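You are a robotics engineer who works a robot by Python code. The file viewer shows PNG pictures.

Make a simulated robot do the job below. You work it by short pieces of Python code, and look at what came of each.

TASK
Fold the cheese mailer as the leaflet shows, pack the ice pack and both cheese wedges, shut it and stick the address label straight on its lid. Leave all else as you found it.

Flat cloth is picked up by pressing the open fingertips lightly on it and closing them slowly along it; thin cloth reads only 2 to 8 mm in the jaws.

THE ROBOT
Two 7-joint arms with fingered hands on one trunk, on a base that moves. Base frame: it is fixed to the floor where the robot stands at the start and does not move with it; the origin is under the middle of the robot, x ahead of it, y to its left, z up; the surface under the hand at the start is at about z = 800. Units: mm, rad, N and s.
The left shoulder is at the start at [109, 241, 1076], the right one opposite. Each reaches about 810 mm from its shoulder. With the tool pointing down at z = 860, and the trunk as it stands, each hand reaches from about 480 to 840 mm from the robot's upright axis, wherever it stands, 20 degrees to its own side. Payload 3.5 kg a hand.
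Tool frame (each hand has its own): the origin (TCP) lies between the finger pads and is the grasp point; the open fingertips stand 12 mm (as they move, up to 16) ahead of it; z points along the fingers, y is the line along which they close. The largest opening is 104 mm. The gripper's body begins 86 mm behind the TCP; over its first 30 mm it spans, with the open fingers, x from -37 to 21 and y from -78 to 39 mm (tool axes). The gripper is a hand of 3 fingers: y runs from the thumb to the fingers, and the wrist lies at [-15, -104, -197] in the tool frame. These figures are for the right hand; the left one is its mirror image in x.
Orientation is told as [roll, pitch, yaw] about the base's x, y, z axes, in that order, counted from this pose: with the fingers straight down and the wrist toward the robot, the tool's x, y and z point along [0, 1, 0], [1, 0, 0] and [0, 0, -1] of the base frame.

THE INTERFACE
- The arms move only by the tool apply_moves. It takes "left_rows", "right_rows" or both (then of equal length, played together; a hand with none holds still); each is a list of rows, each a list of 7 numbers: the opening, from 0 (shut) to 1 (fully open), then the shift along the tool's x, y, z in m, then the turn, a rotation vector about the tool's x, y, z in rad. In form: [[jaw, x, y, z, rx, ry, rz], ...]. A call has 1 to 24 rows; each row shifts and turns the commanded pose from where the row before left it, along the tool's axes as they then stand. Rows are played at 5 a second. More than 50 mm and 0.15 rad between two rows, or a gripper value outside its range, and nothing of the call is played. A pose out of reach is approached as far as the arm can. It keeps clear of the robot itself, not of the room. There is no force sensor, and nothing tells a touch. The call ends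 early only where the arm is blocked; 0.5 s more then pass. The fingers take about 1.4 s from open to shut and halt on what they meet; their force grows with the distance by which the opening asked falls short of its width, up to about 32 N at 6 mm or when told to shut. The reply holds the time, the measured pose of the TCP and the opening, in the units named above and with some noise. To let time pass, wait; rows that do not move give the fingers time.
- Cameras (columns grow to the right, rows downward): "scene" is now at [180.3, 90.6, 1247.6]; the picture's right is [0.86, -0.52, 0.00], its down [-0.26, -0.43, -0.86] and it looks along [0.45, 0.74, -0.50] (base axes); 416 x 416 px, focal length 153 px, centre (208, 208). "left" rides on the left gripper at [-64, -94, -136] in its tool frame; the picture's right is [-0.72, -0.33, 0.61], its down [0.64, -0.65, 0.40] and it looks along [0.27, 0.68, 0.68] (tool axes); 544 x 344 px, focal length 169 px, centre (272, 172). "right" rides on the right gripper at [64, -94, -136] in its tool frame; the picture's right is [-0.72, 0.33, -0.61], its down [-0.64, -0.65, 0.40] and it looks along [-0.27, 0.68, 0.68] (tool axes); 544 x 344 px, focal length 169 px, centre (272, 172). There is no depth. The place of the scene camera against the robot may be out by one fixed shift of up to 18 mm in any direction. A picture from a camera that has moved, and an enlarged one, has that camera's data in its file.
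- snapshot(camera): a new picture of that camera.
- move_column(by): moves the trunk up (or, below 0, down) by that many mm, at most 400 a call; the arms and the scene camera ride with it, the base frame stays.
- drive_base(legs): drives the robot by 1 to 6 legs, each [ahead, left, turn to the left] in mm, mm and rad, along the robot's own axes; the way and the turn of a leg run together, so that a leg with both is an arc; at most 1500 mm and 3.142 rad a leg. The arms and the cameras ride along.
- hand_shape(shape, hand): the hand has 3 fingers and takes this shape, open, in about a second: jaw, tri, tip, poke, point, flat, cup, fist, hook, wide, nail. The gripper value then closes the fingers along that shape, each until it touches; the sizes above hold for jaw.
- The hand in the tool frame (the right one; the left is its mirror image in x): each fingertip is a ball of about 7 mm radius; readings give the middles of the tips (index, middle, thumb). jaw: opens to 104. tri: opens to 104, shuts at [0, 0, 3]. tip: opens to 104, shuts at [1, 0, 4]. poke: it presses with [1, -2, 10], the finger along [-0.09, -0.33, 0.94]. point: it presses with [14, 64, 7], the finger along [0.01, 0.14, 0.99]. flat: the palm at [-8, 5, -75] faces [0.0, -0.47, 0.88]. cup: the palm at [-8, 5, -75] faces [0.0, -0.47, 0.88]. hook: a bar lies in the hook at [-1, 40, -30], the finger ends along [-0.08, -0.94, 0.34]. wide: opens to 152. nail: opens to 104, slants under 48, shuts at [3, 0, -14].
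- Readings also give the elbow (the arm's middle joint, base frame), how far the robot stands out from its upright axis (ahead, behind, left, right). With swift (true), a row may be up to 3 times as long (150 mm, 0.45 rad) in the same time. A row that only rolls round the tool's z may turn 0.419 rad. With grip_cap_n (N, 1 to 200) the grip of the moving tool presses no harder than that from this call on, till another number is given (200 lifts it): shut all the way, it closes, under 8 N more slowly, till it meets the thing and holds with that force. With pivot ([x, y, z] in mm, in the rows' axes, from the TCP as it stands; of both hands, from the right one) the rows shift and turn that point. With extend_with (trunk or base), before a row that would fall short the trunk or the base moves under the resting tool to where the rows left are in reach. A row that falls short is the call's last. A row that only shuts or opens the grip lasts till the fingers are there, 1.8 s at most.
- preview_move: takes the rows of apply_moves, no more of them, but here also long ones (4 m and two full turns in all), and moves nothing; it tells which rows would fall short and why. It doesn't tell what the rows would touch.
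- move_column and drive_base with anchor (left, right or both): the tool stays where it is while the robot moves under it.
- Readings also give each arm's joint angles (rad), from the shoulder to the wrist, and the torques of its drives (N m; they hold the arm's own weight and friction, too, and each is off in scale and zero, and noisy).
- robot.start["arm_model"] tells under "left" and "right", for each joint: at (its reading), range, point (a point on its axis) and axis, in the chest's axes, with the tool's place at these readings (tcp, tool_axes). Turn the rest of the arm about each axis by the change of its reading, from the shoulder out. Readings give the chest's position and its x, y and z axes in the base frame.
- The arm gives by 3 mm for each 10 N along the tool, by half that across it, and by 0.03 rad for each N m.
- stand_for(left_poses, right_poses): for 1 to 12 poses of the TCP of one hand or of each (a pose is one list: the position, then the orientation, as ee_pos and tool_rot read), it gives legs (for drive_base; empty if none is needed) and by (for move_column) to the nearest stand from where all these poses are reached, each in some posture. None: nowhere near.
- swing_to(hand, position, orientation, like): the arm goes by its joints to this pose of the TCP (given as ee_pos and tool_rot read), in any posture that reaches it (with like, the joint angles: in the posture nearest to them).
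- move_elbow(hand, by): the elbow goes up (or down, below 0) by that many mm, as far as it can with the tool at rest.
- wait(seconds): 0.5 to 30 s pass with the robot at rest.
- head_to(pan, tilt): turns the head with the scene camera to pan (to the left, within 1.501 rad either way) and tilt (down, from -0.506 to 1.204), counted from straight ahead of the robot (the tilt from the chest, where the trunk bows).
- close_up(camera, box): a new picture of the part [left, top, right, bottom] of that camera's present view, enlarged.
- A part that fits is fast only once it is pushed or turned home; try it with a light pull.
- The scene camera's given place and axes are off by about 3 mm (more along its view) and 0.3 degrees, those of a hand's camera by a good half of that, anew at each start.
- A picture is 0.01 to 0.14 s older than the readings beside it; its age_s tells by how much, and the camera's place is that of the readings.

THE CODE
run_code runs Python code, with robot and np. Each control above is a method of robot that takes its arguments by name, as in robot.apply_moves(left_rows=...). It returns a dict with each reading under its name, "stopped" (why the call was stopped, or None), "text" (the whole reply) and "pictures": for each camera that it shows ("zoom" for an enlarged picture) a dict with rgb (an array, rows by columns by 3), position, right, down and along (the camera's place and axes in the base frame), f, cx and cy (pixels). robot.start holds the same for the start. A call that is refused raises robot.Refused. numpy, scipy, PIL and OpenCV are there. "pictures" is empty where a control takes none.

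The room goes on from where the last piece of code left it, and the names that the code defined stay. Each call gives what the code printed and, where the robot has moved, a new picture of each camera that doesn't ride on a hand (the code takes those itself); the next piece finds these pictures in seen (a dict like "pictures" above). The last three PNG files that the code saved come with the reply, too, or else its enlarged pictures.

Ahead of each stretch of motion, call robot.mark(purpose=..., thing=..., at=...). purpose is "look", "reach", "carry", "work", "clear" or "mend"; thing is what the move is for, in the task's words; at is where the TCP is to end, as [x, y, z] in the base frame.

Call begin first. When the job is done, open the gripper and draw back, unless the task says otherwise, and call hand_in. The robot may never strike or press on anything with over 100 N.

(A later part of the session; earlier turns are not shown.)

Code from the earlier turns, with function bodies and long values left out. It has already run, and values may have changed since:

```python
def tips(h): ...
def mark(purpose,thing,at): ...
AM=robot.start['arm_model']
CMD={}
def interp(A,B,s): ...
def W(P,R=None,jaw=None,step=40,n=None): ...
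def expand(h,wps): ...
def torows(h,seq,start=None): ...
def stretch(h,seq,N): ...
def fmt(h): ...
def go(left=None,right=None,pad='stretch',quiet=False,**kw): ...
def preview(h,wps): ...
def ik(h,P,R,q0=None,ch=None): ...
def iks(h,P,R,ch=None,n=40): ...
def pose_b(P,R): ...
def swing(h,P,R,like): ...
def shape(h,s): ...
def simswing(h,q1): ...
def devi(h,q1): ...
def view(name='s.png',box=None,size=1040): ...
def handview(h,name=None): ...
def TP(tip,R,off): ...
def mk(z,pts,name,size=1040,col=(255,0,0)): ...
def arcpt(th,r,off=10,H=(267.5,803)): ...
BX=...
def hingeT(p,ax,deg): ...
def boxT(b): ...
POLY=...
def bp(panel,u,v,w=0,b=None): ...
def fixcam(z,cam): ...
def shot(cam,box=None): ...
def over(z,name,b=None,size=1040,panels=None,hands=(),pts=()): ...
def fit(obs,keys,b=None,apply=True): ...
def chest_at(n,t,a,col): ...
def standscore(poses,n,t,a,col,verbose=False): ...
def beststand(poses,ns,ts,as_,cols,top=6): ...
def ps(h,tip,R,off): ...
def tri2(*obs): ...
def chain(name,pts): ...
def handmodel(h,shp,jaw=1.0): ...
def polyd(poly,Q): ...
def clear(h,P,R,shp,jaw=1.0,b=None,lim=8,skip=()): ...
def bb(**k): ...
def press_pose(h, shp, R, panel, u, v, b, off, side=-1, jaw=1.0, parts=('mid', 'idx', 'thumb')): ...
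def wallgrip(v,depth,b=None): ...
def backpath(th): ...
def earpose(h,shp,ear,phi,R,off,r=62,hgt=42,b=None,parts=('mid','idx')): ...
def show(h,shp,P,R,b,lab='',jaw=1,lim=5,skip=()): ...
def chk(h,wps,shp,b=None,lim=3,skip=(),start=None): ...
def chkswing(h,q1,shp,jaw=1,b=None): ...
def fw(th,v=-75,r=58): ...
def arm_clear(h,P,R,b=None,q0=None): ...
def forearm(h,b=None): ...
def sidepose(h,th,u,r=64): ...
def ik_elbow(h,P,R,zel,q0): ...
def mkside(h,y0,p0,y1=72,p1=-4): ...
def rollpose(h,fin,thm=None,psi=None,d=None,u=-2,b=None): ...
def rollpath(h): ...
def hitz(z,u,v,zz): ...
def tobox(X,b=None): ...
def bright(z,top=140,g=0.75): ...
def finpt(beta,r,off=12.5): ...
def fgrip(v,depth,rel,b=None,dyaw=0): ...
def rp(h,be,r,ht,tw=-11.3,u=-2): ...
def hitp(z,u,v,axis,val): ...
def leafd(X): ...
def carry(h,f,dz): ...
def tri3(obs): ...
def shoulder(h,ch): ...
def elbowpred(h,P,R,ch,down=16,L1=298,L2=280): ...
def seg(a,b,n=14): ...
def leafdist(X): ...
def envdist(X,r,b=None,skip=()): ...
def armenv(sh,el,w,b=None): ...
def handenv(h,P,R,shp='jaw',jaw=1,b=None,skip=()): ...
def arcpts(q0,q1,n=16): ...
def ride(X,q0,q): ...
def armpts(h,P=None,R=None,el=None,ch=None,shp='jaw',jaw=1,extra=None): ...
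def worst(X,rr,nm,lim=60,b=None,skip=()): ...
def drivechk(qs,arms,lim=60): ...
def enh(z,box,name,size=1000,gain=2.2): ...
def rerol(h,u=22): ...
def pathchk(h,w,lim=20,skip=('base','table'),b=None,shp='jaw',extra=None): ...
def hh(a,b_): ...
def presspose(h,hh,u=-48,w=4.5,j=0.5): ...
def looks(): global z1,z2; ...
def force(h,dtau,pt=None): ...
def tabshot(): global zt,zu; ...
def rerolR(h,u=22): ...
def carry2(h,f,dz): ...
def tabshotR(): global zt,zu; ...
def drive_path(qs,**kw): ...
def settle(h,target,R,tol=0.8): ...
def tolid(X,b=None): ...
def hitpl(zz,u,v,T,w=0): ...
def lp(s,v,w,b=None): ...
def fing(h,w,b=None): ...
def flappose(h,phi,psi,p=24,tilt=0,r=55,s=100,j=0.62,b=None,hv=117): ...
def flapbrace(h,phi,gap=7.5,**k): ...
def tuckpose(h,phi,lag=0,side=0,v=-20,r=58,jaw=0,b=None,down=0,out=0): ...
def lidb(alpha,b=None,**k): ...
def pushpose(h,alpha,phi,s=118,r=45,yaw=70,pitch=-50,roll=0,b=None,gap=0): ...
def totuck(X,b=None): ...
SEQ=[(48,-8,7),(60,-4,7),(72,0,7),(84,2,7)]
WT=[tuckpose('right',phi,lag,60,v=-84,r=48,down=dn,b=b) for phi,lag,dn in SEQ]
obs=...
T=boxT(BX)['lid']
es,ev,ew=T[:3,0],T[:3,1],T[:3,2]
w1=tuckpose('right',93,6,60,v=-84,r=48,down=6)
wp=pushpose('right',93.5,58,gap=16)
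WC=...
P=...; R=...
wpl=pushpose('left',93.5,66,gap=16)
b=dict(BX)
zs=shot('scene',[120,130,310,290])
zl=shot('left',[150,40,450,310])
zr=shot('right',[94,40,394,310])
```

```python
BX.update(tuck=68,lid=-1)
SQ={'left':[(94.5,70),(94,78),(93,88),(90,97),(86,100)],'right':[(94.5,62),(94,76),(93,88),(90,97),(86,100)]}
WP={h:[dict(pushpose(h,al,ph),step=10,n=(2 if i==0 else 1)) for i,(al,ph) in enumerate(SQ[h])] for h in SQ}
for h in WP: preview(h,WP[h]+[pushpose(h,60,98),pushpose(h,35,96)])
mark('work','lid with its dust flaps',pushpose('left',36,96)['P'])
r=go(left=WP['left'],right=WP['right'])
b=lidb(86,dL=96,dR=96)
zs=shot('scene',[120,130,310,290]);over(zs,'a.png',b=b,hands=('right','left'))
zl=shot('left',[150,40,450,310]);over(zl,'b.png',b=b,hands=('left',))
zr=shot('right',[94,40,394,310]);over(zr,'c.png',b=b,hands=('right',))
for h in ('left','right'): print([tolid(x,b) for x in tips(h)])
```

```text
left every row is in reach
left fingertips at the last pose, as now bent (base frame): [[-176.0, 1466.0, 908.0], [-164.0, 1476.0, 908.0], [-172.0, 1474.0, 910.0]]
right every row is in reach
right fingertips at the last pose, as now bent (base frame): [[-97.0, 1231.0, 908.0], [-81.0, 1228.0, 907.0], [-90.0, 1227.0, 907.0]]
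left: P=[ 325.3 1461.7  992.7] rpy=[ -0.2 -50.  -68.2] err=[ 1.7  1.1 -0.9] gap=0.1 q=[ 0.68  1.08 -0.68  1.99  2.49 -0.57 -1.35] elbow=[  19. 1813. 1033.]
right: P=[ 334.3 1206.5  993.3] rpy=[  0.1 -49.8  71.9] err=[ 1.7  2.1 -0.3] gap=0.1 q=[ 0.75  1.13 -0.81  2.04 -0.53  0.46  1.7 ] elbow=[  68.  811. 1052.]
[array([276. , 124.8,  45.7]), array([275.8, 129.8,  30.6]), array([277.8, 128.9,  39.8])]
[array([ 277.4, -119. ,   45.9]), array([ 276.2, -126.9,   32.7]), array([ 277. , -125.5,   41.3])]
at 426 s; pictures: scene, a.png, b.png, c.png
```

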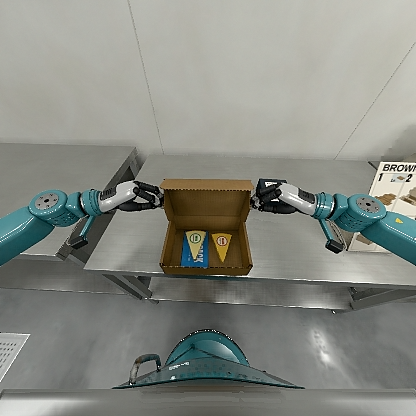

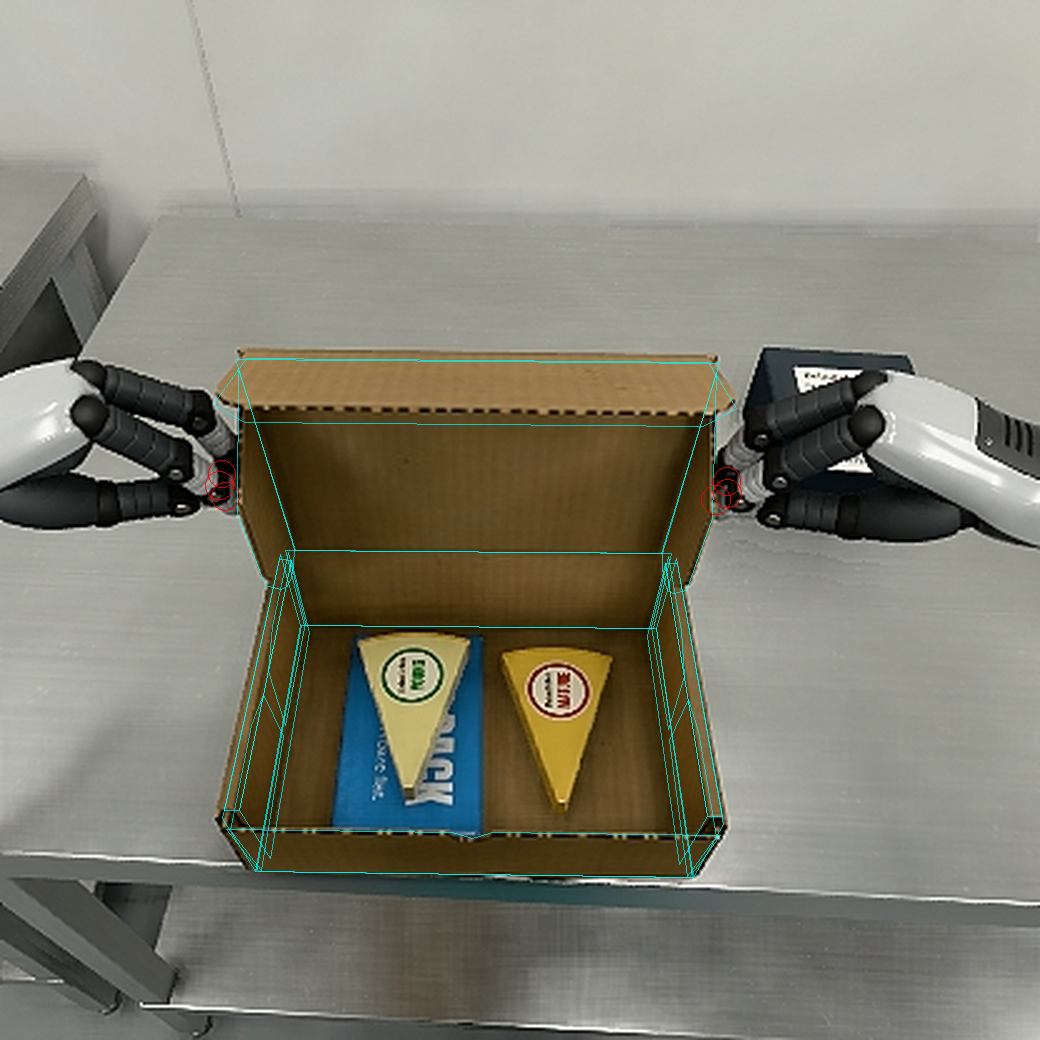

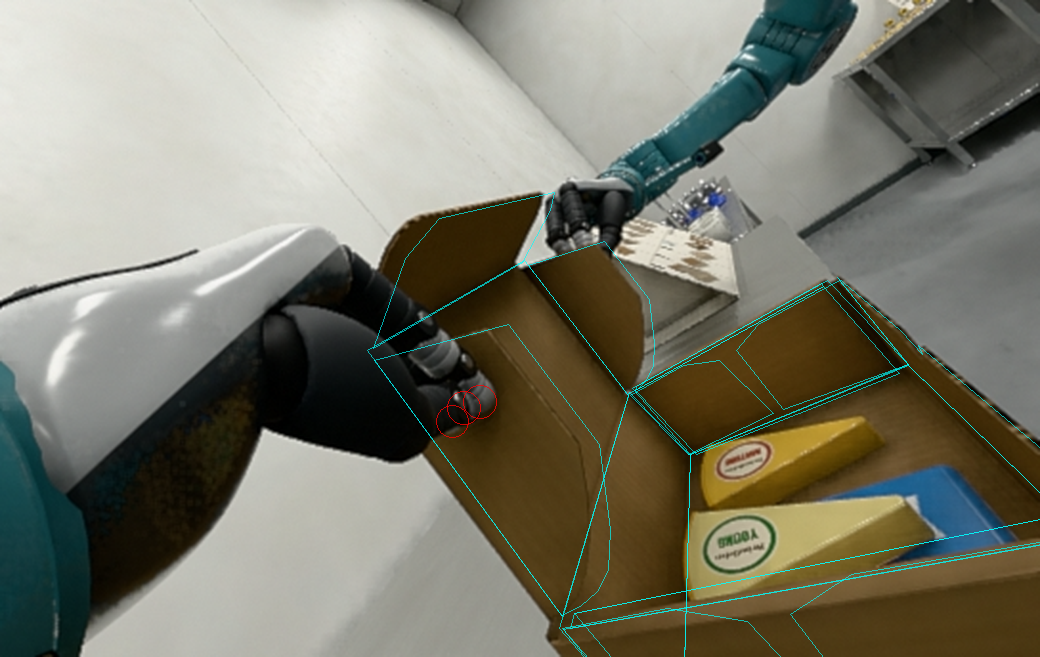

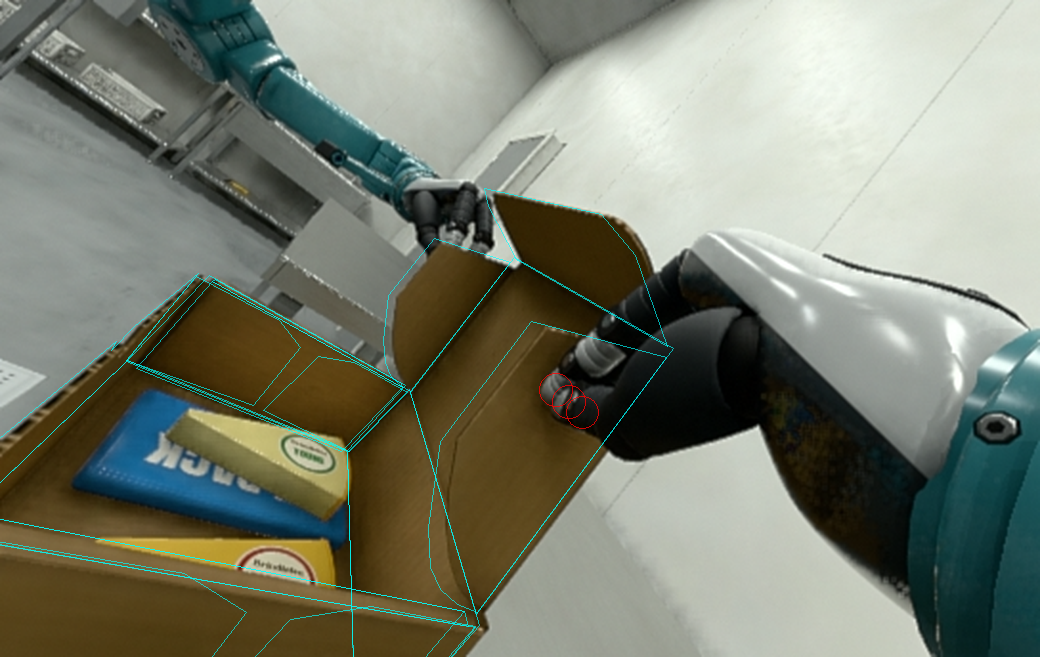

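```python
WP={h:[dict(pushpose(h,al,101),step=16) for al in(79,72,65,58)] for h in SQ}
r=go(left=WP['left'],right=WP['right'])
b=lidb(60,dL=96,dR=96)
zs=shot('scene',[140,170,280,290]);over(zs,'a.png',b=b,hands=('right','left'),panels=['lid','tuck','front'])
zl=shot('left',[200,100,450,340]);over(zl,'b.png',b=b,panels=[])
zr=shot('right',[94,100,344,340]);over(zr,'c.png',b=b,panels=[])
for h in ('left','right'): print([tolid(x,b) for x in tips(h)])
```

```text
left: P=[ 276.  1456.9  954.3] rpy=[ -0.2 -50.  -68.2] err=[-0.2 -1.3 -0.4] gap=0.1 q=[ 0.34  1.08 -0.49  2.11  2.45 -0.55 -1.45] elbow=[ -30. 1815. 1012.]
right: P=[ 287.2 1204.1  955.6] rpy=[ -0.1 -50.   71.8] err=[2.1 0.5 0.9] gap=0.1 q=[ 0.47  1.18 -0.7   2.15 -0.44  0.42  1.47] elbow=[  30.  803. 1042.]
[array([276. , 121.7,  53.5]), array([269.2, 126.7,  40. ]), array([275.1, 125.8,  47.4])]
[array([ 276.9, -119.8,   50.7]), array([ 270. , -127.7,   39.5]), array([ 274.5, -126.3,   46.8])]
at 431 s; pictures: scene, a.png, b.png, c.png
```

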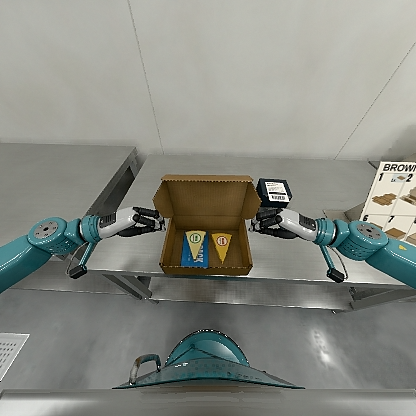

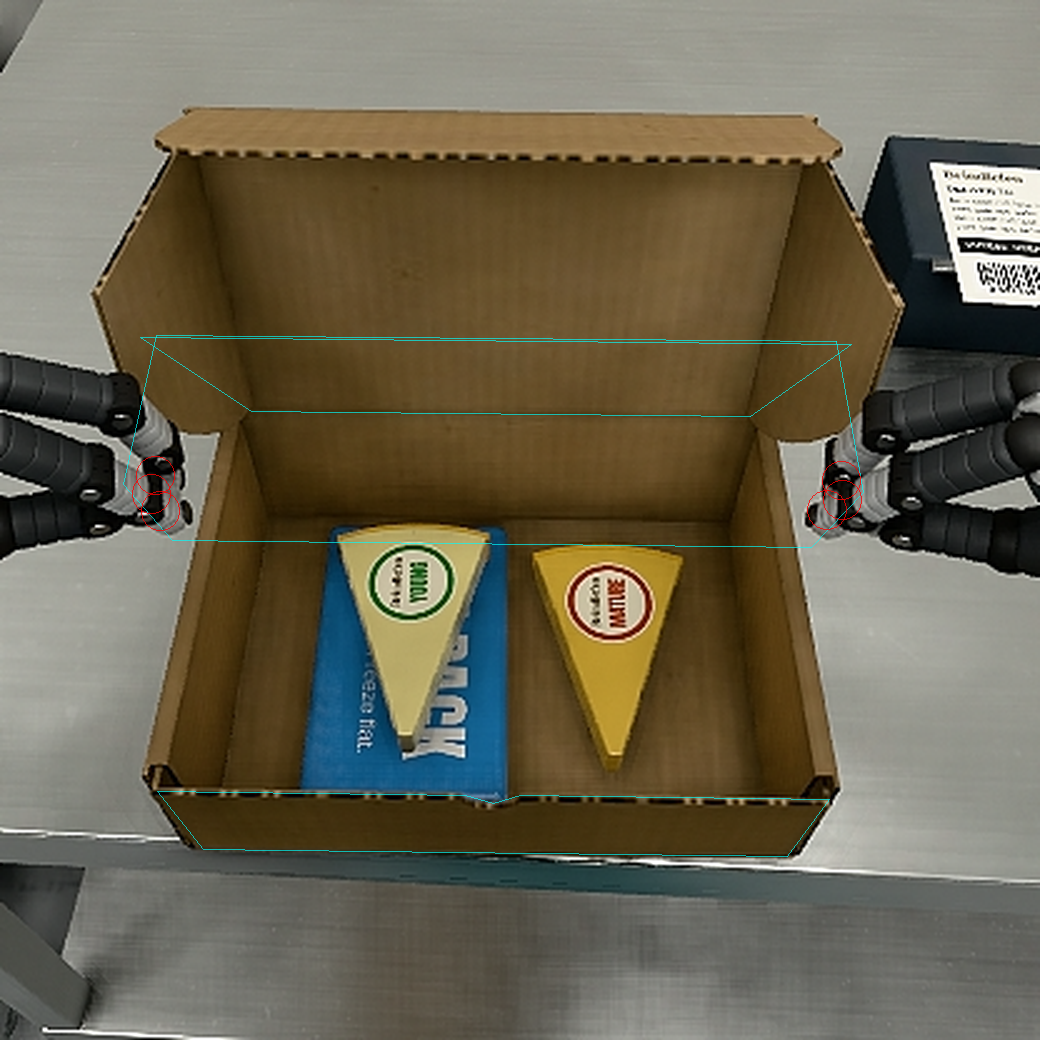

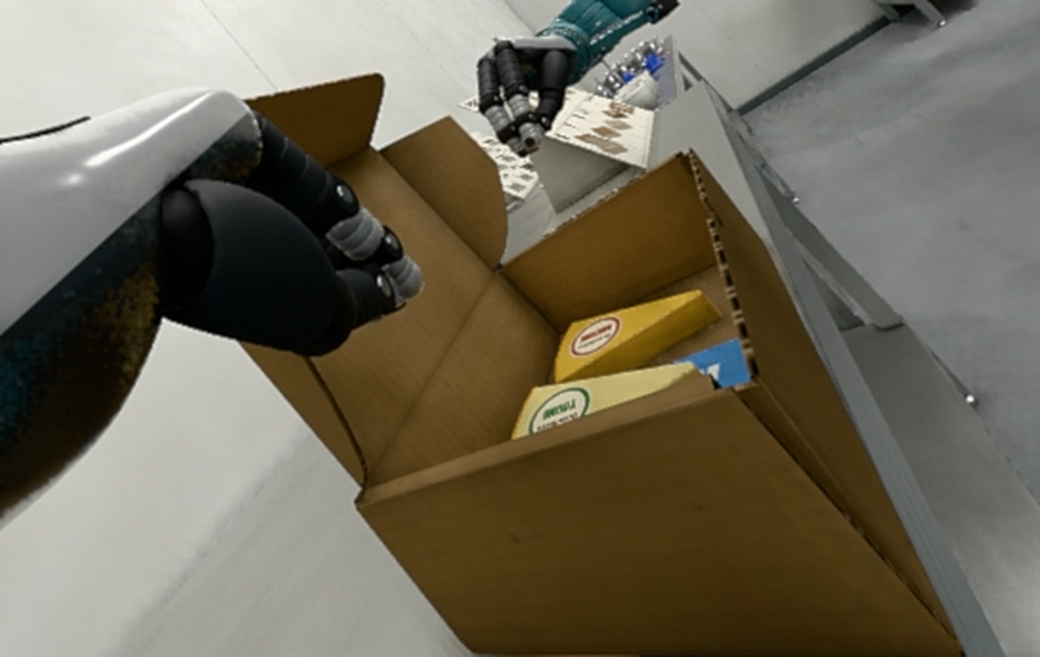

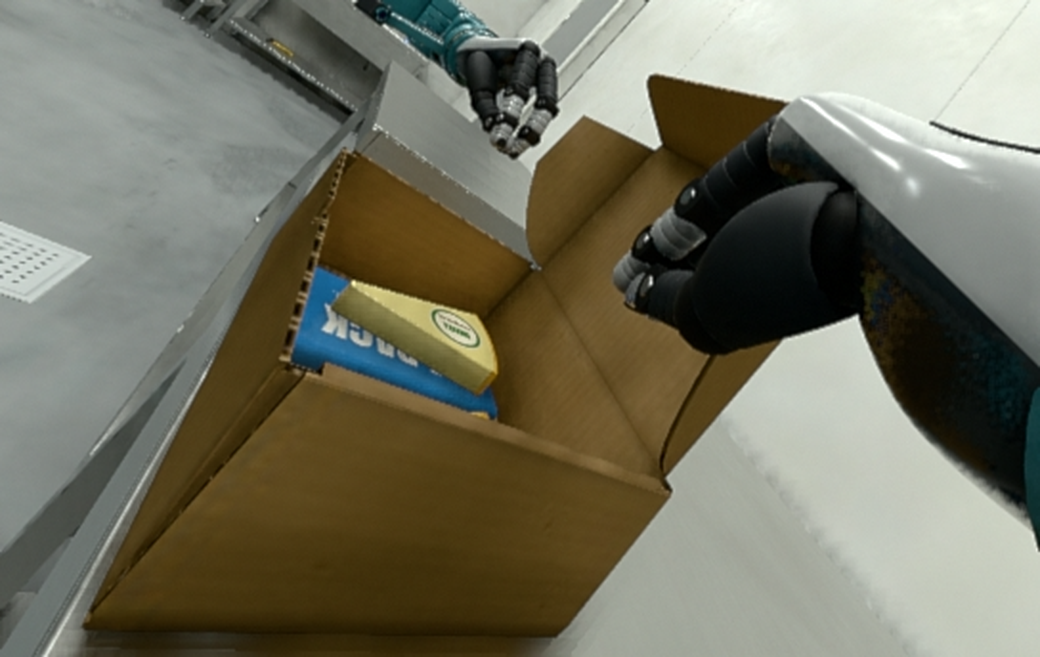

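```python
obs=[(zs,'front',(-163,123),(153,792)),(zs,'front',(-163,-123),(835,800)),(zs,'base',(-84,125),(194,849)),(zs,'base',(-84,-125),(797,857)),
(zs,'dL',(295,188),(100,293)),(zs,'dR',(295,-188),(898,306)),(zs,'lid',(163,117),(246,413)),(zs,'lid',(163,-117),(750,419)),
(zs,'tuck',(400,94),(178,153)),(zs,'tuck',(400,-94),(818,161)),(zs,'lid',(326,117),(187,110)),(zs,'lid',(326,-117),(815,119)),
(zr,'dL',(295,188),(584,118)),(zr,'lid',(326,117),(662,146)),(zl,'dR',(295,-188),(448,118)),(zl,'lid',(326,-117),(376,149))]
fit(obs,['n','t','yaw','lid','dL','dR','tuck'],apply=True)
def cornerpose(h,alpha,phi,r=45,st=120,ds=20,dv=30,beta=30,gap=0,fg=0,b=None):
    sg=1 if h=='left' else -1;bb_=lidb(alpha,b);T=boxT(bb_)['lid'];es,ev,ew=T[:3,0],sg*T[:3,1],T[:3,2];a=np.radians(phi)
    th=lp(st,sg*(117+r*np.cos(a)+(10.5+gap)*np.sin(a)),r*np.sin(a)-(10.5+gap)*np.cos(a),bb_)
    y=ds*es-dv*ev-(r+1+10+fg)*ew;L=np.linalg.norm(y);y/=L;be=np.radians(beta)
    z=-ev*np.cos(be)-es*np.sin(be);z=z-ew*(z@y)/(ew@y);z/=np.linalg.norm(z)
    R=np.array([np.cross(y,z),y,z]).T;j=(L-15)/104
    return W(TP(th,R,[0,-8-52*j,3]),R,jaw=j,step=14)
for h in('left','right'):
    lo,hi=np.array(AM[h]['range']).T;q=None
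    for al,ph,gp in[(95,62,14),(95,80,0),(94,97,0),(60,97,0),(30,95,0)]:
        w=cornerpose(h,al,ph,gap=gp);q,e,el=ik(h,w['P'],w['R'],q);bb_=lidb(al,dL=ph,dR=ph)
        print(h,al,ph,w['P'].round(),round(w['jaw'],2),q.round(2),round(e,1),el.round(),np.minimum(q-lo,hi-q).min().round(2),clear(h,w['P'],w['R'],'jaw',w['jaw'],b=bb_,lim=8),fing(h,w,bb_))
```

```text
{'n': 290.4, 't': 1331.2, 'yaw': 2.0, 'lid': -1.3, 'dL': 72.8, 'dR': 73.1, 'tuck': 68.5} resid mm [ 1.6 -0.3 -2.   0.1  1.8 -0.1 -2.1  0.1 -0.3 -0.5 -0.7 -2.3  2.7 -0.6
  0.1 -0.9  4.7 -0.1 -5.6 -1.  -1.  -0.2  0.6 -1.6  1.1 -5.3 -1.4 -0.6
  2.3 -3.4 -0.2 -1.6]
left 95 62 [ 387. 1482. 1013.] 0.5 [ 0.84  0.72 -0.45  1.54  2.01 -1.11  0.02] 0.0 [  92. 1750.  993.] 0.85  [array([307.5, 127. , -24.7]), array([293.5, 132.5, -32.6])]
left 95 80 [ 373. 1457. 1014.] 0.5 [ 0.76  0.63 -0.33  1.65  1.85 -1.15  0.14] 0.0 [  88. 1730.  968.] 0.86 idx/lid:0 thumb/dL:0 [array([307.5, 102.4, -10.4]), array([293.5, 107.9, -18.4])]
left 94 97 [ 368. 1443. 1014.] 0.5 [ 0.73  0.58 -0.3   1.69  1.79 -1.15  0.16] 0.0 [  87. 1719.  958.] 0.82 mid/lid:5 idx/lid:-3 thumb/dL:0 [array([307.5,  89.2,  -7. ]), array([293.5,  94.6, -14.9])]
left 60 97 [ 295. 1441.  987.] 0.5 [ 0.29  0.48 -0.02  2.05  1.76 -1.08 -0.43] 0.0 [ -10. 1694.  897.] 0.47 mid/lid:5 idx/lid:-3 thumb/dL:0 [array([307.5,  89.2,  -7. ]), array([293.5,  94.6, -14.9])]
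left 30 95 [ 253. 1441.  933.] 0.5 [ 0.02  0.28  0.12  2.04  1.92 -1.2  -1.26] 0.0 [ -83. 1640.  870.] 0.48 mid/lid:5 idx/lid:-3 thumb/dL:0 [array([307.5,  90.8,  -7.2]), array([293.5,  96.2, -15.1])]
right 95 62 [ 397. 1188. 1013.] 0.5 [ 1.72  1.02 -1.86  1.59 -0.01  0.68  2.46] 0.0 [ 150.  839. 1149.] 0.54  [array([ 307.5, -127. ,  -24.7]), array([ 293.5, -132.5,  -32.6])]
right 95 80 [ 382. 1212. 1014.] 0.5 [ 1.79  1.01 -1.95  1.69  0.08  0.58  2.4 ] 0.0 [ 152.  841. 1159.] 0.61 idx/lid:0 thumb/dR:-0 [array([ 307.5, -102.4,  -10.4]), array([ 293.5, -107.9,  -18.4])]
right 94 97 [ 376. 1225. 1014.] 0.5 [ 1.79  1.   -1.95  1.74  0.1   0.53  2.36] 0.0 [ 154.  842. 1159.] 0.61 mid/lid:5 idx/lid:-3 thumb/dR:-0 [array([307.5, -89.2,  -7. ]), array([293.5, -94.6, -14.9])]
right 60 97 [ 303. 1222.  987.] 0.5 [ 1.17  1.22 -1.43  2.08  0.21  0.37  1.46] 0.0 [  82.  804. 1094.] 0.43 mid/lid:5 idx/lid:-3 thumb/dR:-0 [array([307.5, -89.2,  -7. ]), array([293.5, -94.6, -14.9])]
right 30 95 [ 261. 1219.  933.] 0.5 [ 0.66  1.2  -1.16  2.07  0.34  0.58  0.57] 0.0 [  44.  805. 1046.] 0.44 mid/lid:5 idx/lid:-3 thumb/dR:0 [array([307.5, -90.8,  -7.2]), array([293.5, -96.2, -15.1])]
at 431 s; pictures: none, as the robot has not moved
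```

```python
WD={}
for h in('left','right'):
    sg=1 if h=='left' else -1;P,R=CMD[h];w=cornerpose(h,95.5,71,gap=10,fg=3)
    f=lambda a:interp((P,R),(w['P'],w['R']),a)[1]
    WD[h]=[W(lp(92,sg*172,92),f(0.3),0.15,step=25),W(lp(120,sg*180,30),f(0.75),0.45,step=25),dict(w,step=16)]
    for i,(P_,R_,j) in enumerate(expand(h,WD[h])): print(h,i,tolid(P_),round(j,2),clear(h,P_,R_,'jaw',j,lim=10))
    pathchk(h,WD[h]+[cornerpose(h,94,97,fg=3),cornerpose(h,60,97,fg=3),cornerpose(h,30,95,fg=3)],lim=25,skip=tuple(POLY)+('table',))
```

```text
left 0 [236.6 142.3 100.2] 0.05 
left 1 [245.8 157.1  96.1] 0.1 mid/dL:10
left 2 [255. 172.  92.] 0.15 
left 3 [262.  174.   76.5] 0.23 
left 4 [269. 176.  61.] 0.3 
left 5 [276.  178.   45.5] 0.38 
left 6 [283. 180.  30.] 0.45 
left 7 [285.9 169.6  23.4] 0.47 
left 8 [288.8 159.2  16.8] 0.49 
left 9 [291.7 148.7  10.2] 0.5 idx/lid:8 idx/dL:8
left 10 [294.6 138.3   3.6] 0.52 
left 25 {}
left every row is in reach
left fingertips at the last pose, as now bent (base frame): [[-172.0, 1447.0, 934.0], [-158.0, 1457.0, 934.0], [-167.0, 1454.0, 935.0]]
right 0 [ 236.6 -142.3  100.2] 0.05 
right 1 [ 245.8 -157.1   96.1] 0.1 mid/dR:10
right 2 [ 255. -172.   92.] 0.15 
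right 3 [ 262.  -174.    76.5] 0.23 
right 4 [ 269. -176.   61.] 0.3 
right 5 [ 276.  -178.    45.5] 0.38 
right 6 [ 283. -180.   30.] 0.45 
right 7 [ 285.9 -169.6   23.4] 0.47 
right 8 [ 288.8 -159.2   16.8] 0.49 
right 9 [ 291.7 -148.7   10.2] 0.5 idx/lid:8 idx/dR:8
right 10 [ 294.6 -138.3    3.6] 0.52 
right 25 {}
right every row is in reach
right fingertips at the last pose, as now bent (base frame): [[-104.0, 1251.0, 934.0], [-89.0, 1247.0, 933.0], [-98.0, 1246.0, 933.0]]
at 434 s; pictures: scene
```

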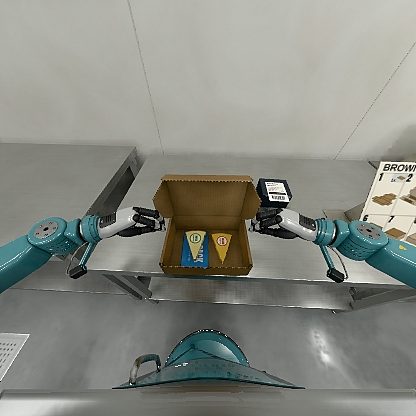

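```python
for h in WD:
    sg=1 if h=='left' else -1;WD[h][1]['P']=lp(120,sg*182,22);WD[h][0]['P']=lp(92,sg*176,94)
mark('mend','lid with its dust flaps',WD['left'][-1]['P'])
r=go(left=WD['left'],right=WD['right'])
zs=shot('scene',[120,130,310,290]);over(zs,'a.png',hands=('right','left'))
zl=shot('left',[150,70,420,320]);over(zl,'b.png',hands=('left',))
zr=shot('right',[124,70,394,320]);over(zr,'c.png',hands=('right',))
for h in ('left','right'): print([tolid(x) for x in tips(h)])
```

```text
left: P=[ 380.9 1472.7 1014.4] rpy=[-62.1 -12.  -24.5] err=[-0.9 -0.1  1.1] gap=52.3 q=[ 1.03  0.92 -0.85  1.6   2.29 -0.86 -0.07] elbow=[  87. 1787. 1045.]
right: P=[ 393.6 1198.1 1012.7] rpy=[ 62.3 -12.   28. ] err=[ 2.2  1.7 -0.6] gap=52.0 q=[ 1.23  1.01 -1.18  1.65 -0.62  0.7   2.93] elbow=[ 132.  841. 1080.]
[array([308.5, 118.3, -20.8]), array([294.5, 123.7, -28.4]), array([283.9, 150. ,  34.4])]
[array([ 306.2, -116.8,  -24.1]), array([ 292.6, -122.7,  -31.6]), array([ 282.8, -149.3,   32.9])]
at 436 s; pictures: scene, a.png, b.png, c.png
```

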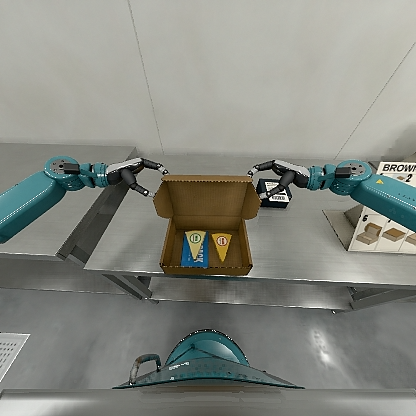

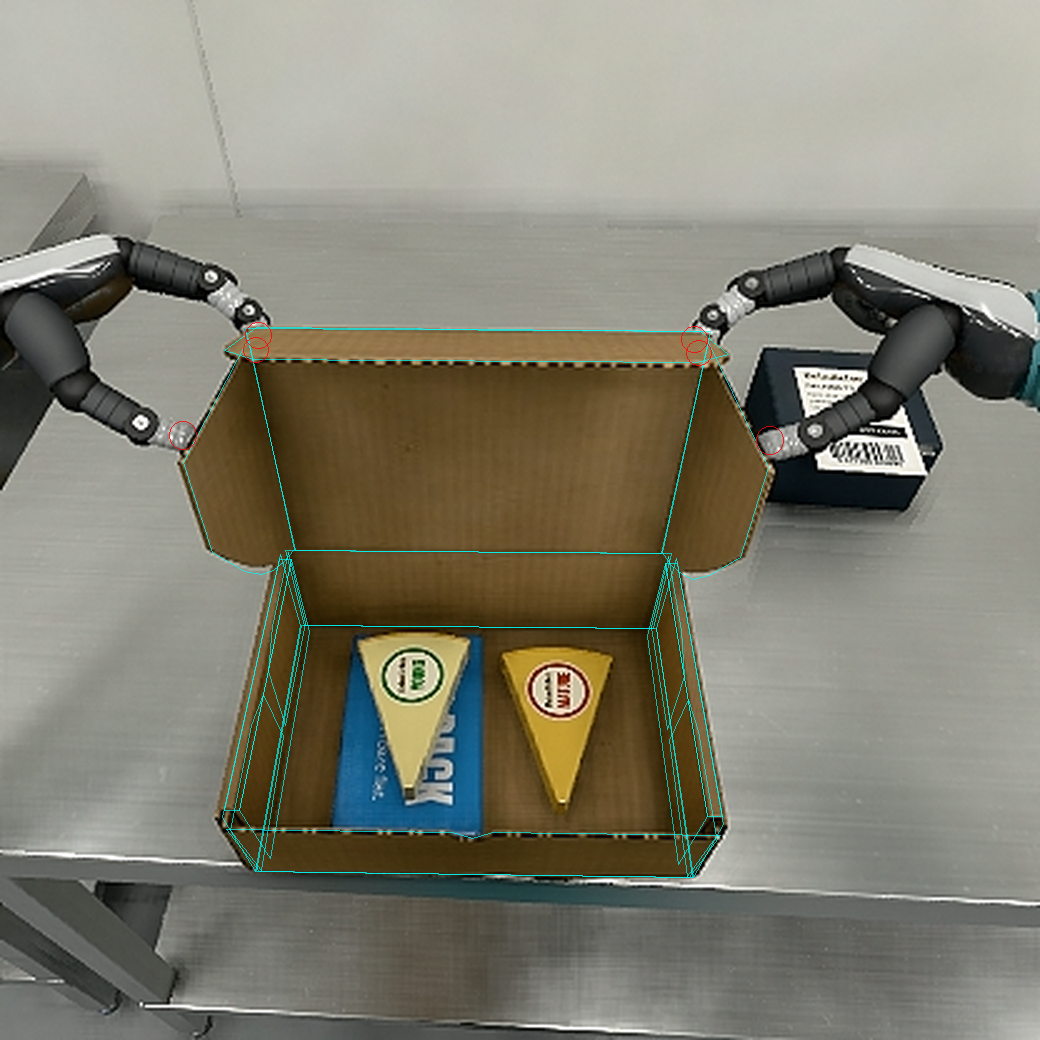

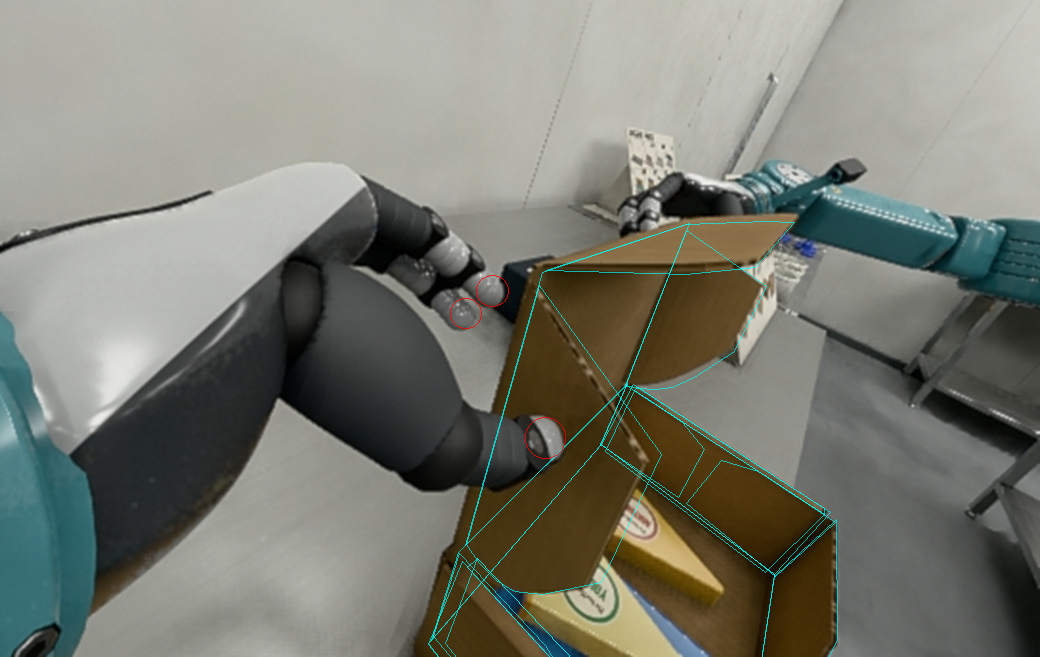

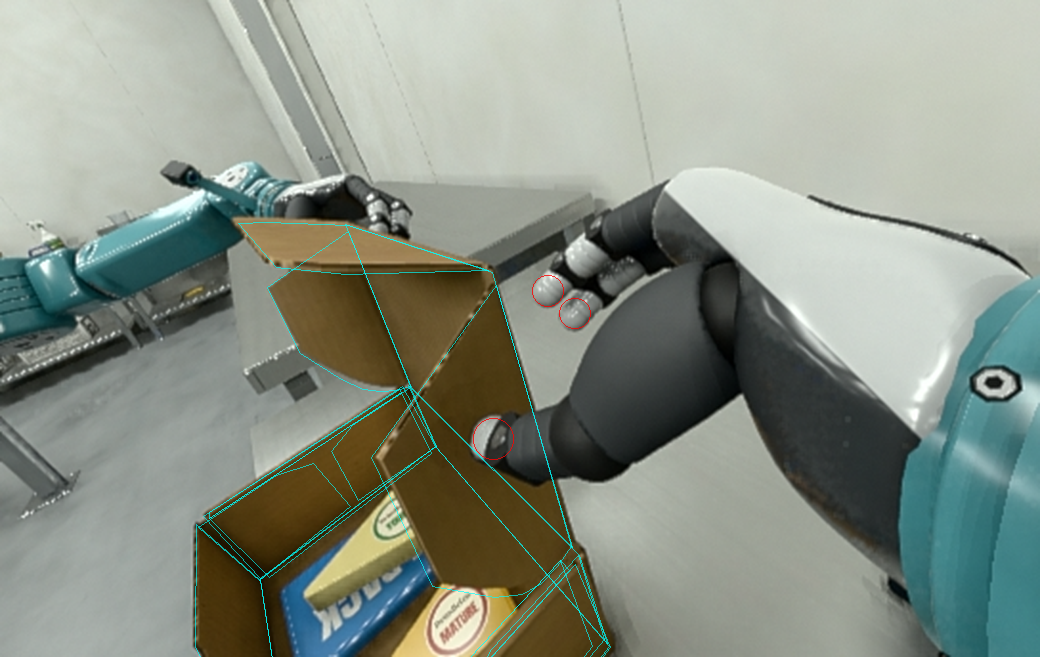

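```python
SQ=[(95,74,120),(94.5,85,120),(92,95,119),(86,97,117.5),(79,97,116),(72,97,115)]
WP={h:[dict(cornerpose(h,al,ph,st=st,fg=3),step=16,n=(2 if i==0 else 1)) for i,(al,ph,st) in enumerate(SQ)] for h in('left','right')}
for h in WP: preview(h,WP[h])
mark('work','lid with its dust flaps',cornerpose('left',32,95,st=115,fg=3)['P'])
r=go(left=WP['left'],right=WP['right'])
b=lidb(72,dL=96,dR=96)
zs=shot('scene',[140,170,280,290]);over(zs,'a.png',b=b,hands=('right','left'),panels=['lid','tuck','front','dL','dR'])
zl=shot('left',[200,100,450,340]);over(zl,'b.png',b=b,panels=['lid','dL'])
zr=shot('right',[94,100,344,340]);over(zr,'c.png',b=b,panels=['lid','dR'])
for h in ('left','right'): print([tolid(x,b) for x in tips(h)])
```

```text
left every row is in reach
left fingertips at the last pose, as now bent (base frame): [[-79.0, 1460.0, 1017.0], [-69.0, 1470.0, 1006.0], [-131.0, 1477.0, 977.0]]
right every row is in reach
right fingertips at the last pose, as now bent (base frame): [[-21.0, 1294.0, 1016.0], [-8.0, 1292.0, 1005.0], [-54.0, 1248.0, 976.0]]
left: P=[ 323.6 1440.9  997.1] rpy=[-50.2 -32.4 -29.1] err=[ 1.9 -0.7 -0.4] gap=54.4 q=[ 0.71  1.   -0.69  1.96  2.26 -0.57 -0.46] elbow=[  32. 1802. 1018.]
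right: P=[ 331.1 1224.7  995.5] rpy=[ 50.1 -32.7  32.8] err=[ 1.7  1.4 -2. ] gap=54.7 q=[ 0.95  1.12 -1.05  2.   -0.52  0.39  2.4 ] elbow=[  88.  823. 1060.]
[array([301.9,  87.7, -12.4]), array([287.7,  93.9, -19.3]), array([276.8, 121.5,  44.5])]
[array([299.3, -87.8, -11.5]), array([285.9, -93.9, -18.7]), array([ 275.4, -120.7,   45.7])]
at 439 s; pictures: scene, a.png, b.png, c.png
```

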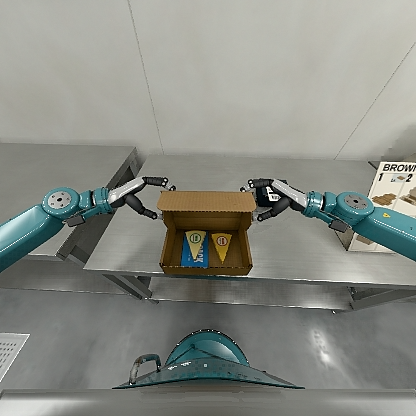

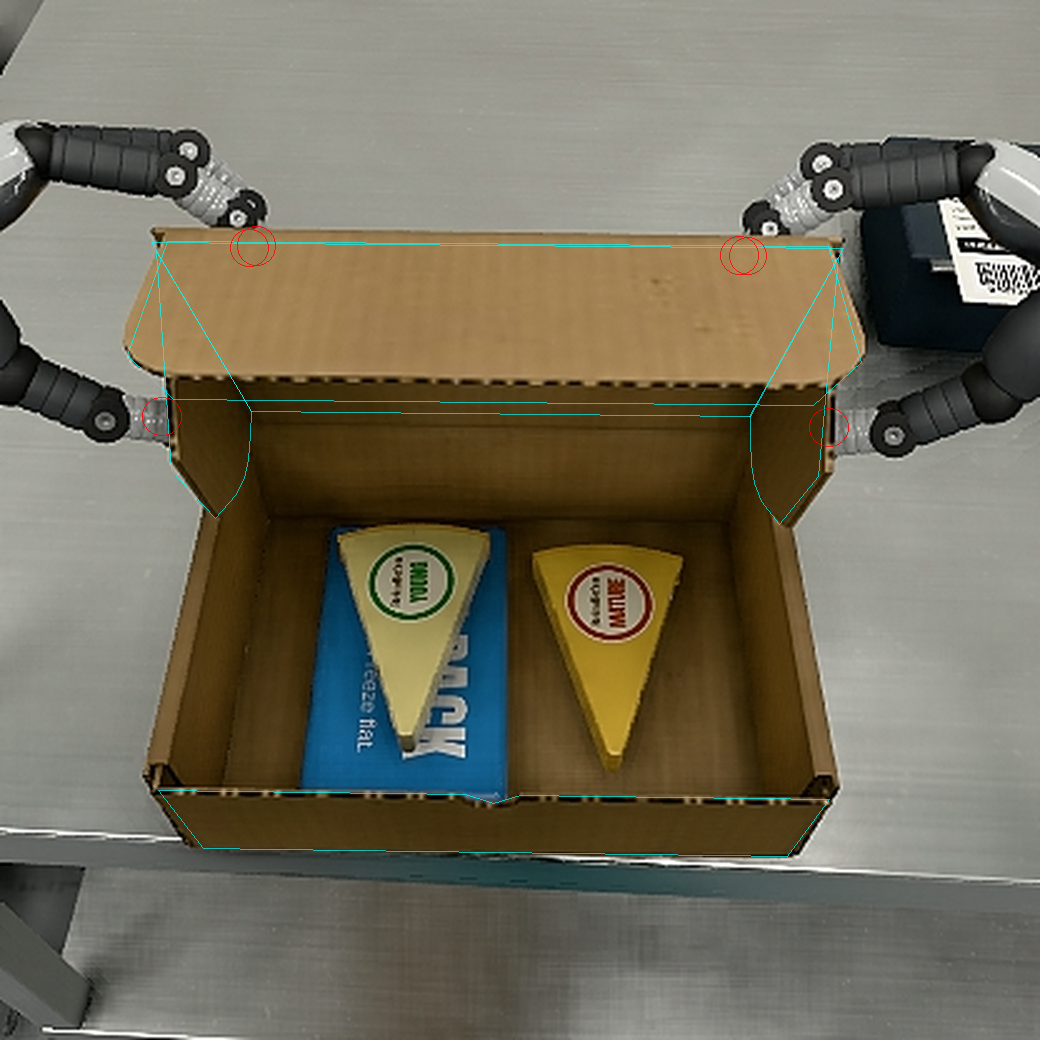

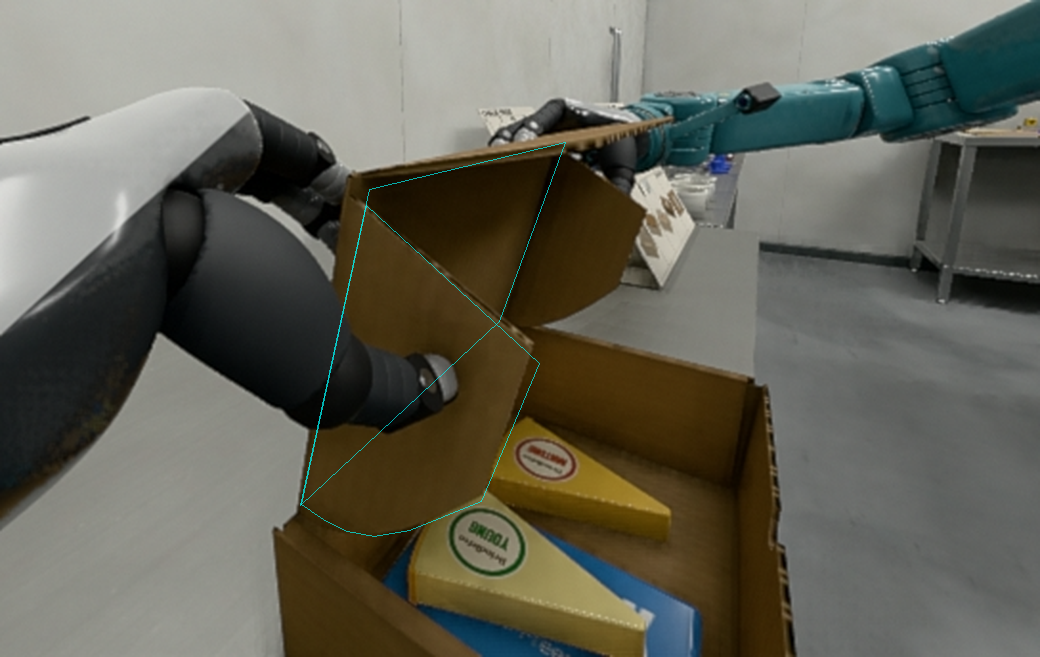

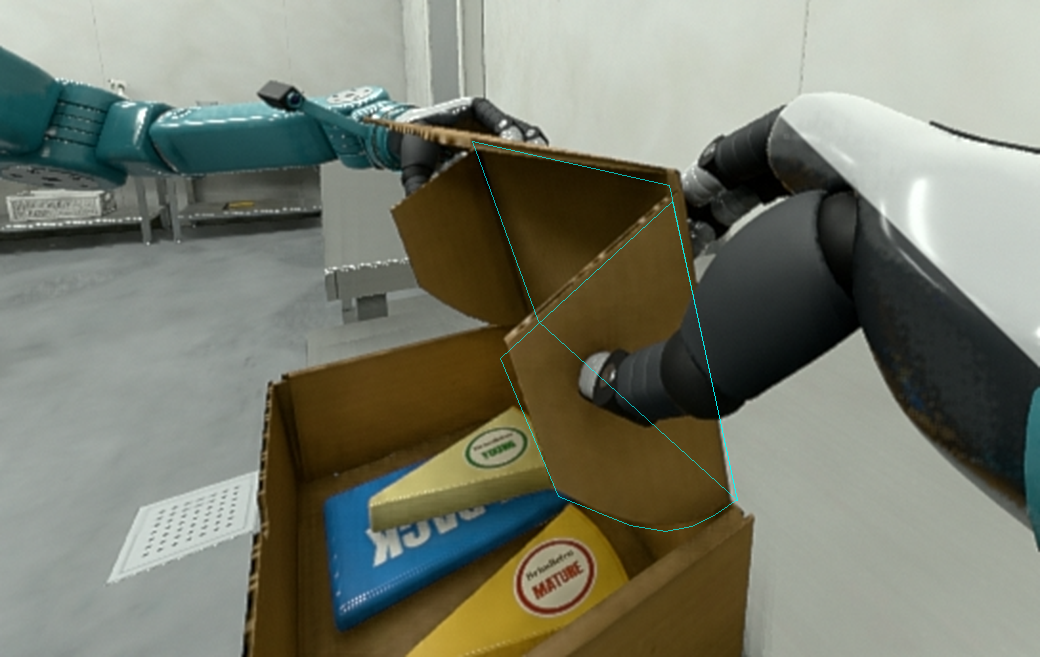

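```python
SQ=[(65,97,116),(58,97,117),(51,97,118),(44,96,119),(37,95,120)]
WP={h:[dict(cornerpose(h,al,ph,st=st,fg=3),step=18) for i,(al,ph,st) in enumerate(SQ)] for h in('left','right')}
r=go(left=WP['left'],right=WP['right'])
b=lidb(38,dL=94,dR=94)
zs=shot('scene',[140,170,280,290]);over(zs,'a.png',b=b,hands=('right','left'),panels=['lid','tuck','front'])
zl=shot('left',[200,100,450,340]);over(zl,'b.png',b=b,panels=[])
zr=shot('right',[94,100,344,340]);over(zr,'c.png',b=b,panels=[])
for h in ('left','right'): print([tolid(x,b) for x in tips(h)])
```

```text
left: P=[ 260.3 1440.   949. ] rpy=[-15.1 -59.  -54.8] err=[-0.9 -1.1 -0. ] gap=53.4 q=[ 0.09  0.8  -0.26  2.08  2.36 -0.68 -1.39] elbow=[ -67. 1765.  940.]
right: P=[ 271.1 1221.3  946.7] rpy=[ 15.  -58.7  59. ] err=[ 2.2  1.7 -2.3] gap=53.8 q=[ 0.18  0.98 -0.47  2.11 -0.44  0.51  1.44] elbow=[ -4. 833. 982.]
[array([309. ,  89.4,  -7.4]), array([294.8,  95.4, -15.1]), array([283.5, 123.1,  48.7])]
[array([304.3, -89. ,  -7.8]), array([290.4, -95. , -15.1]), array([ 280.2, -121.3,   48.3])]
at 441 s; pictures: scene, a.png, b.png, c.png
```

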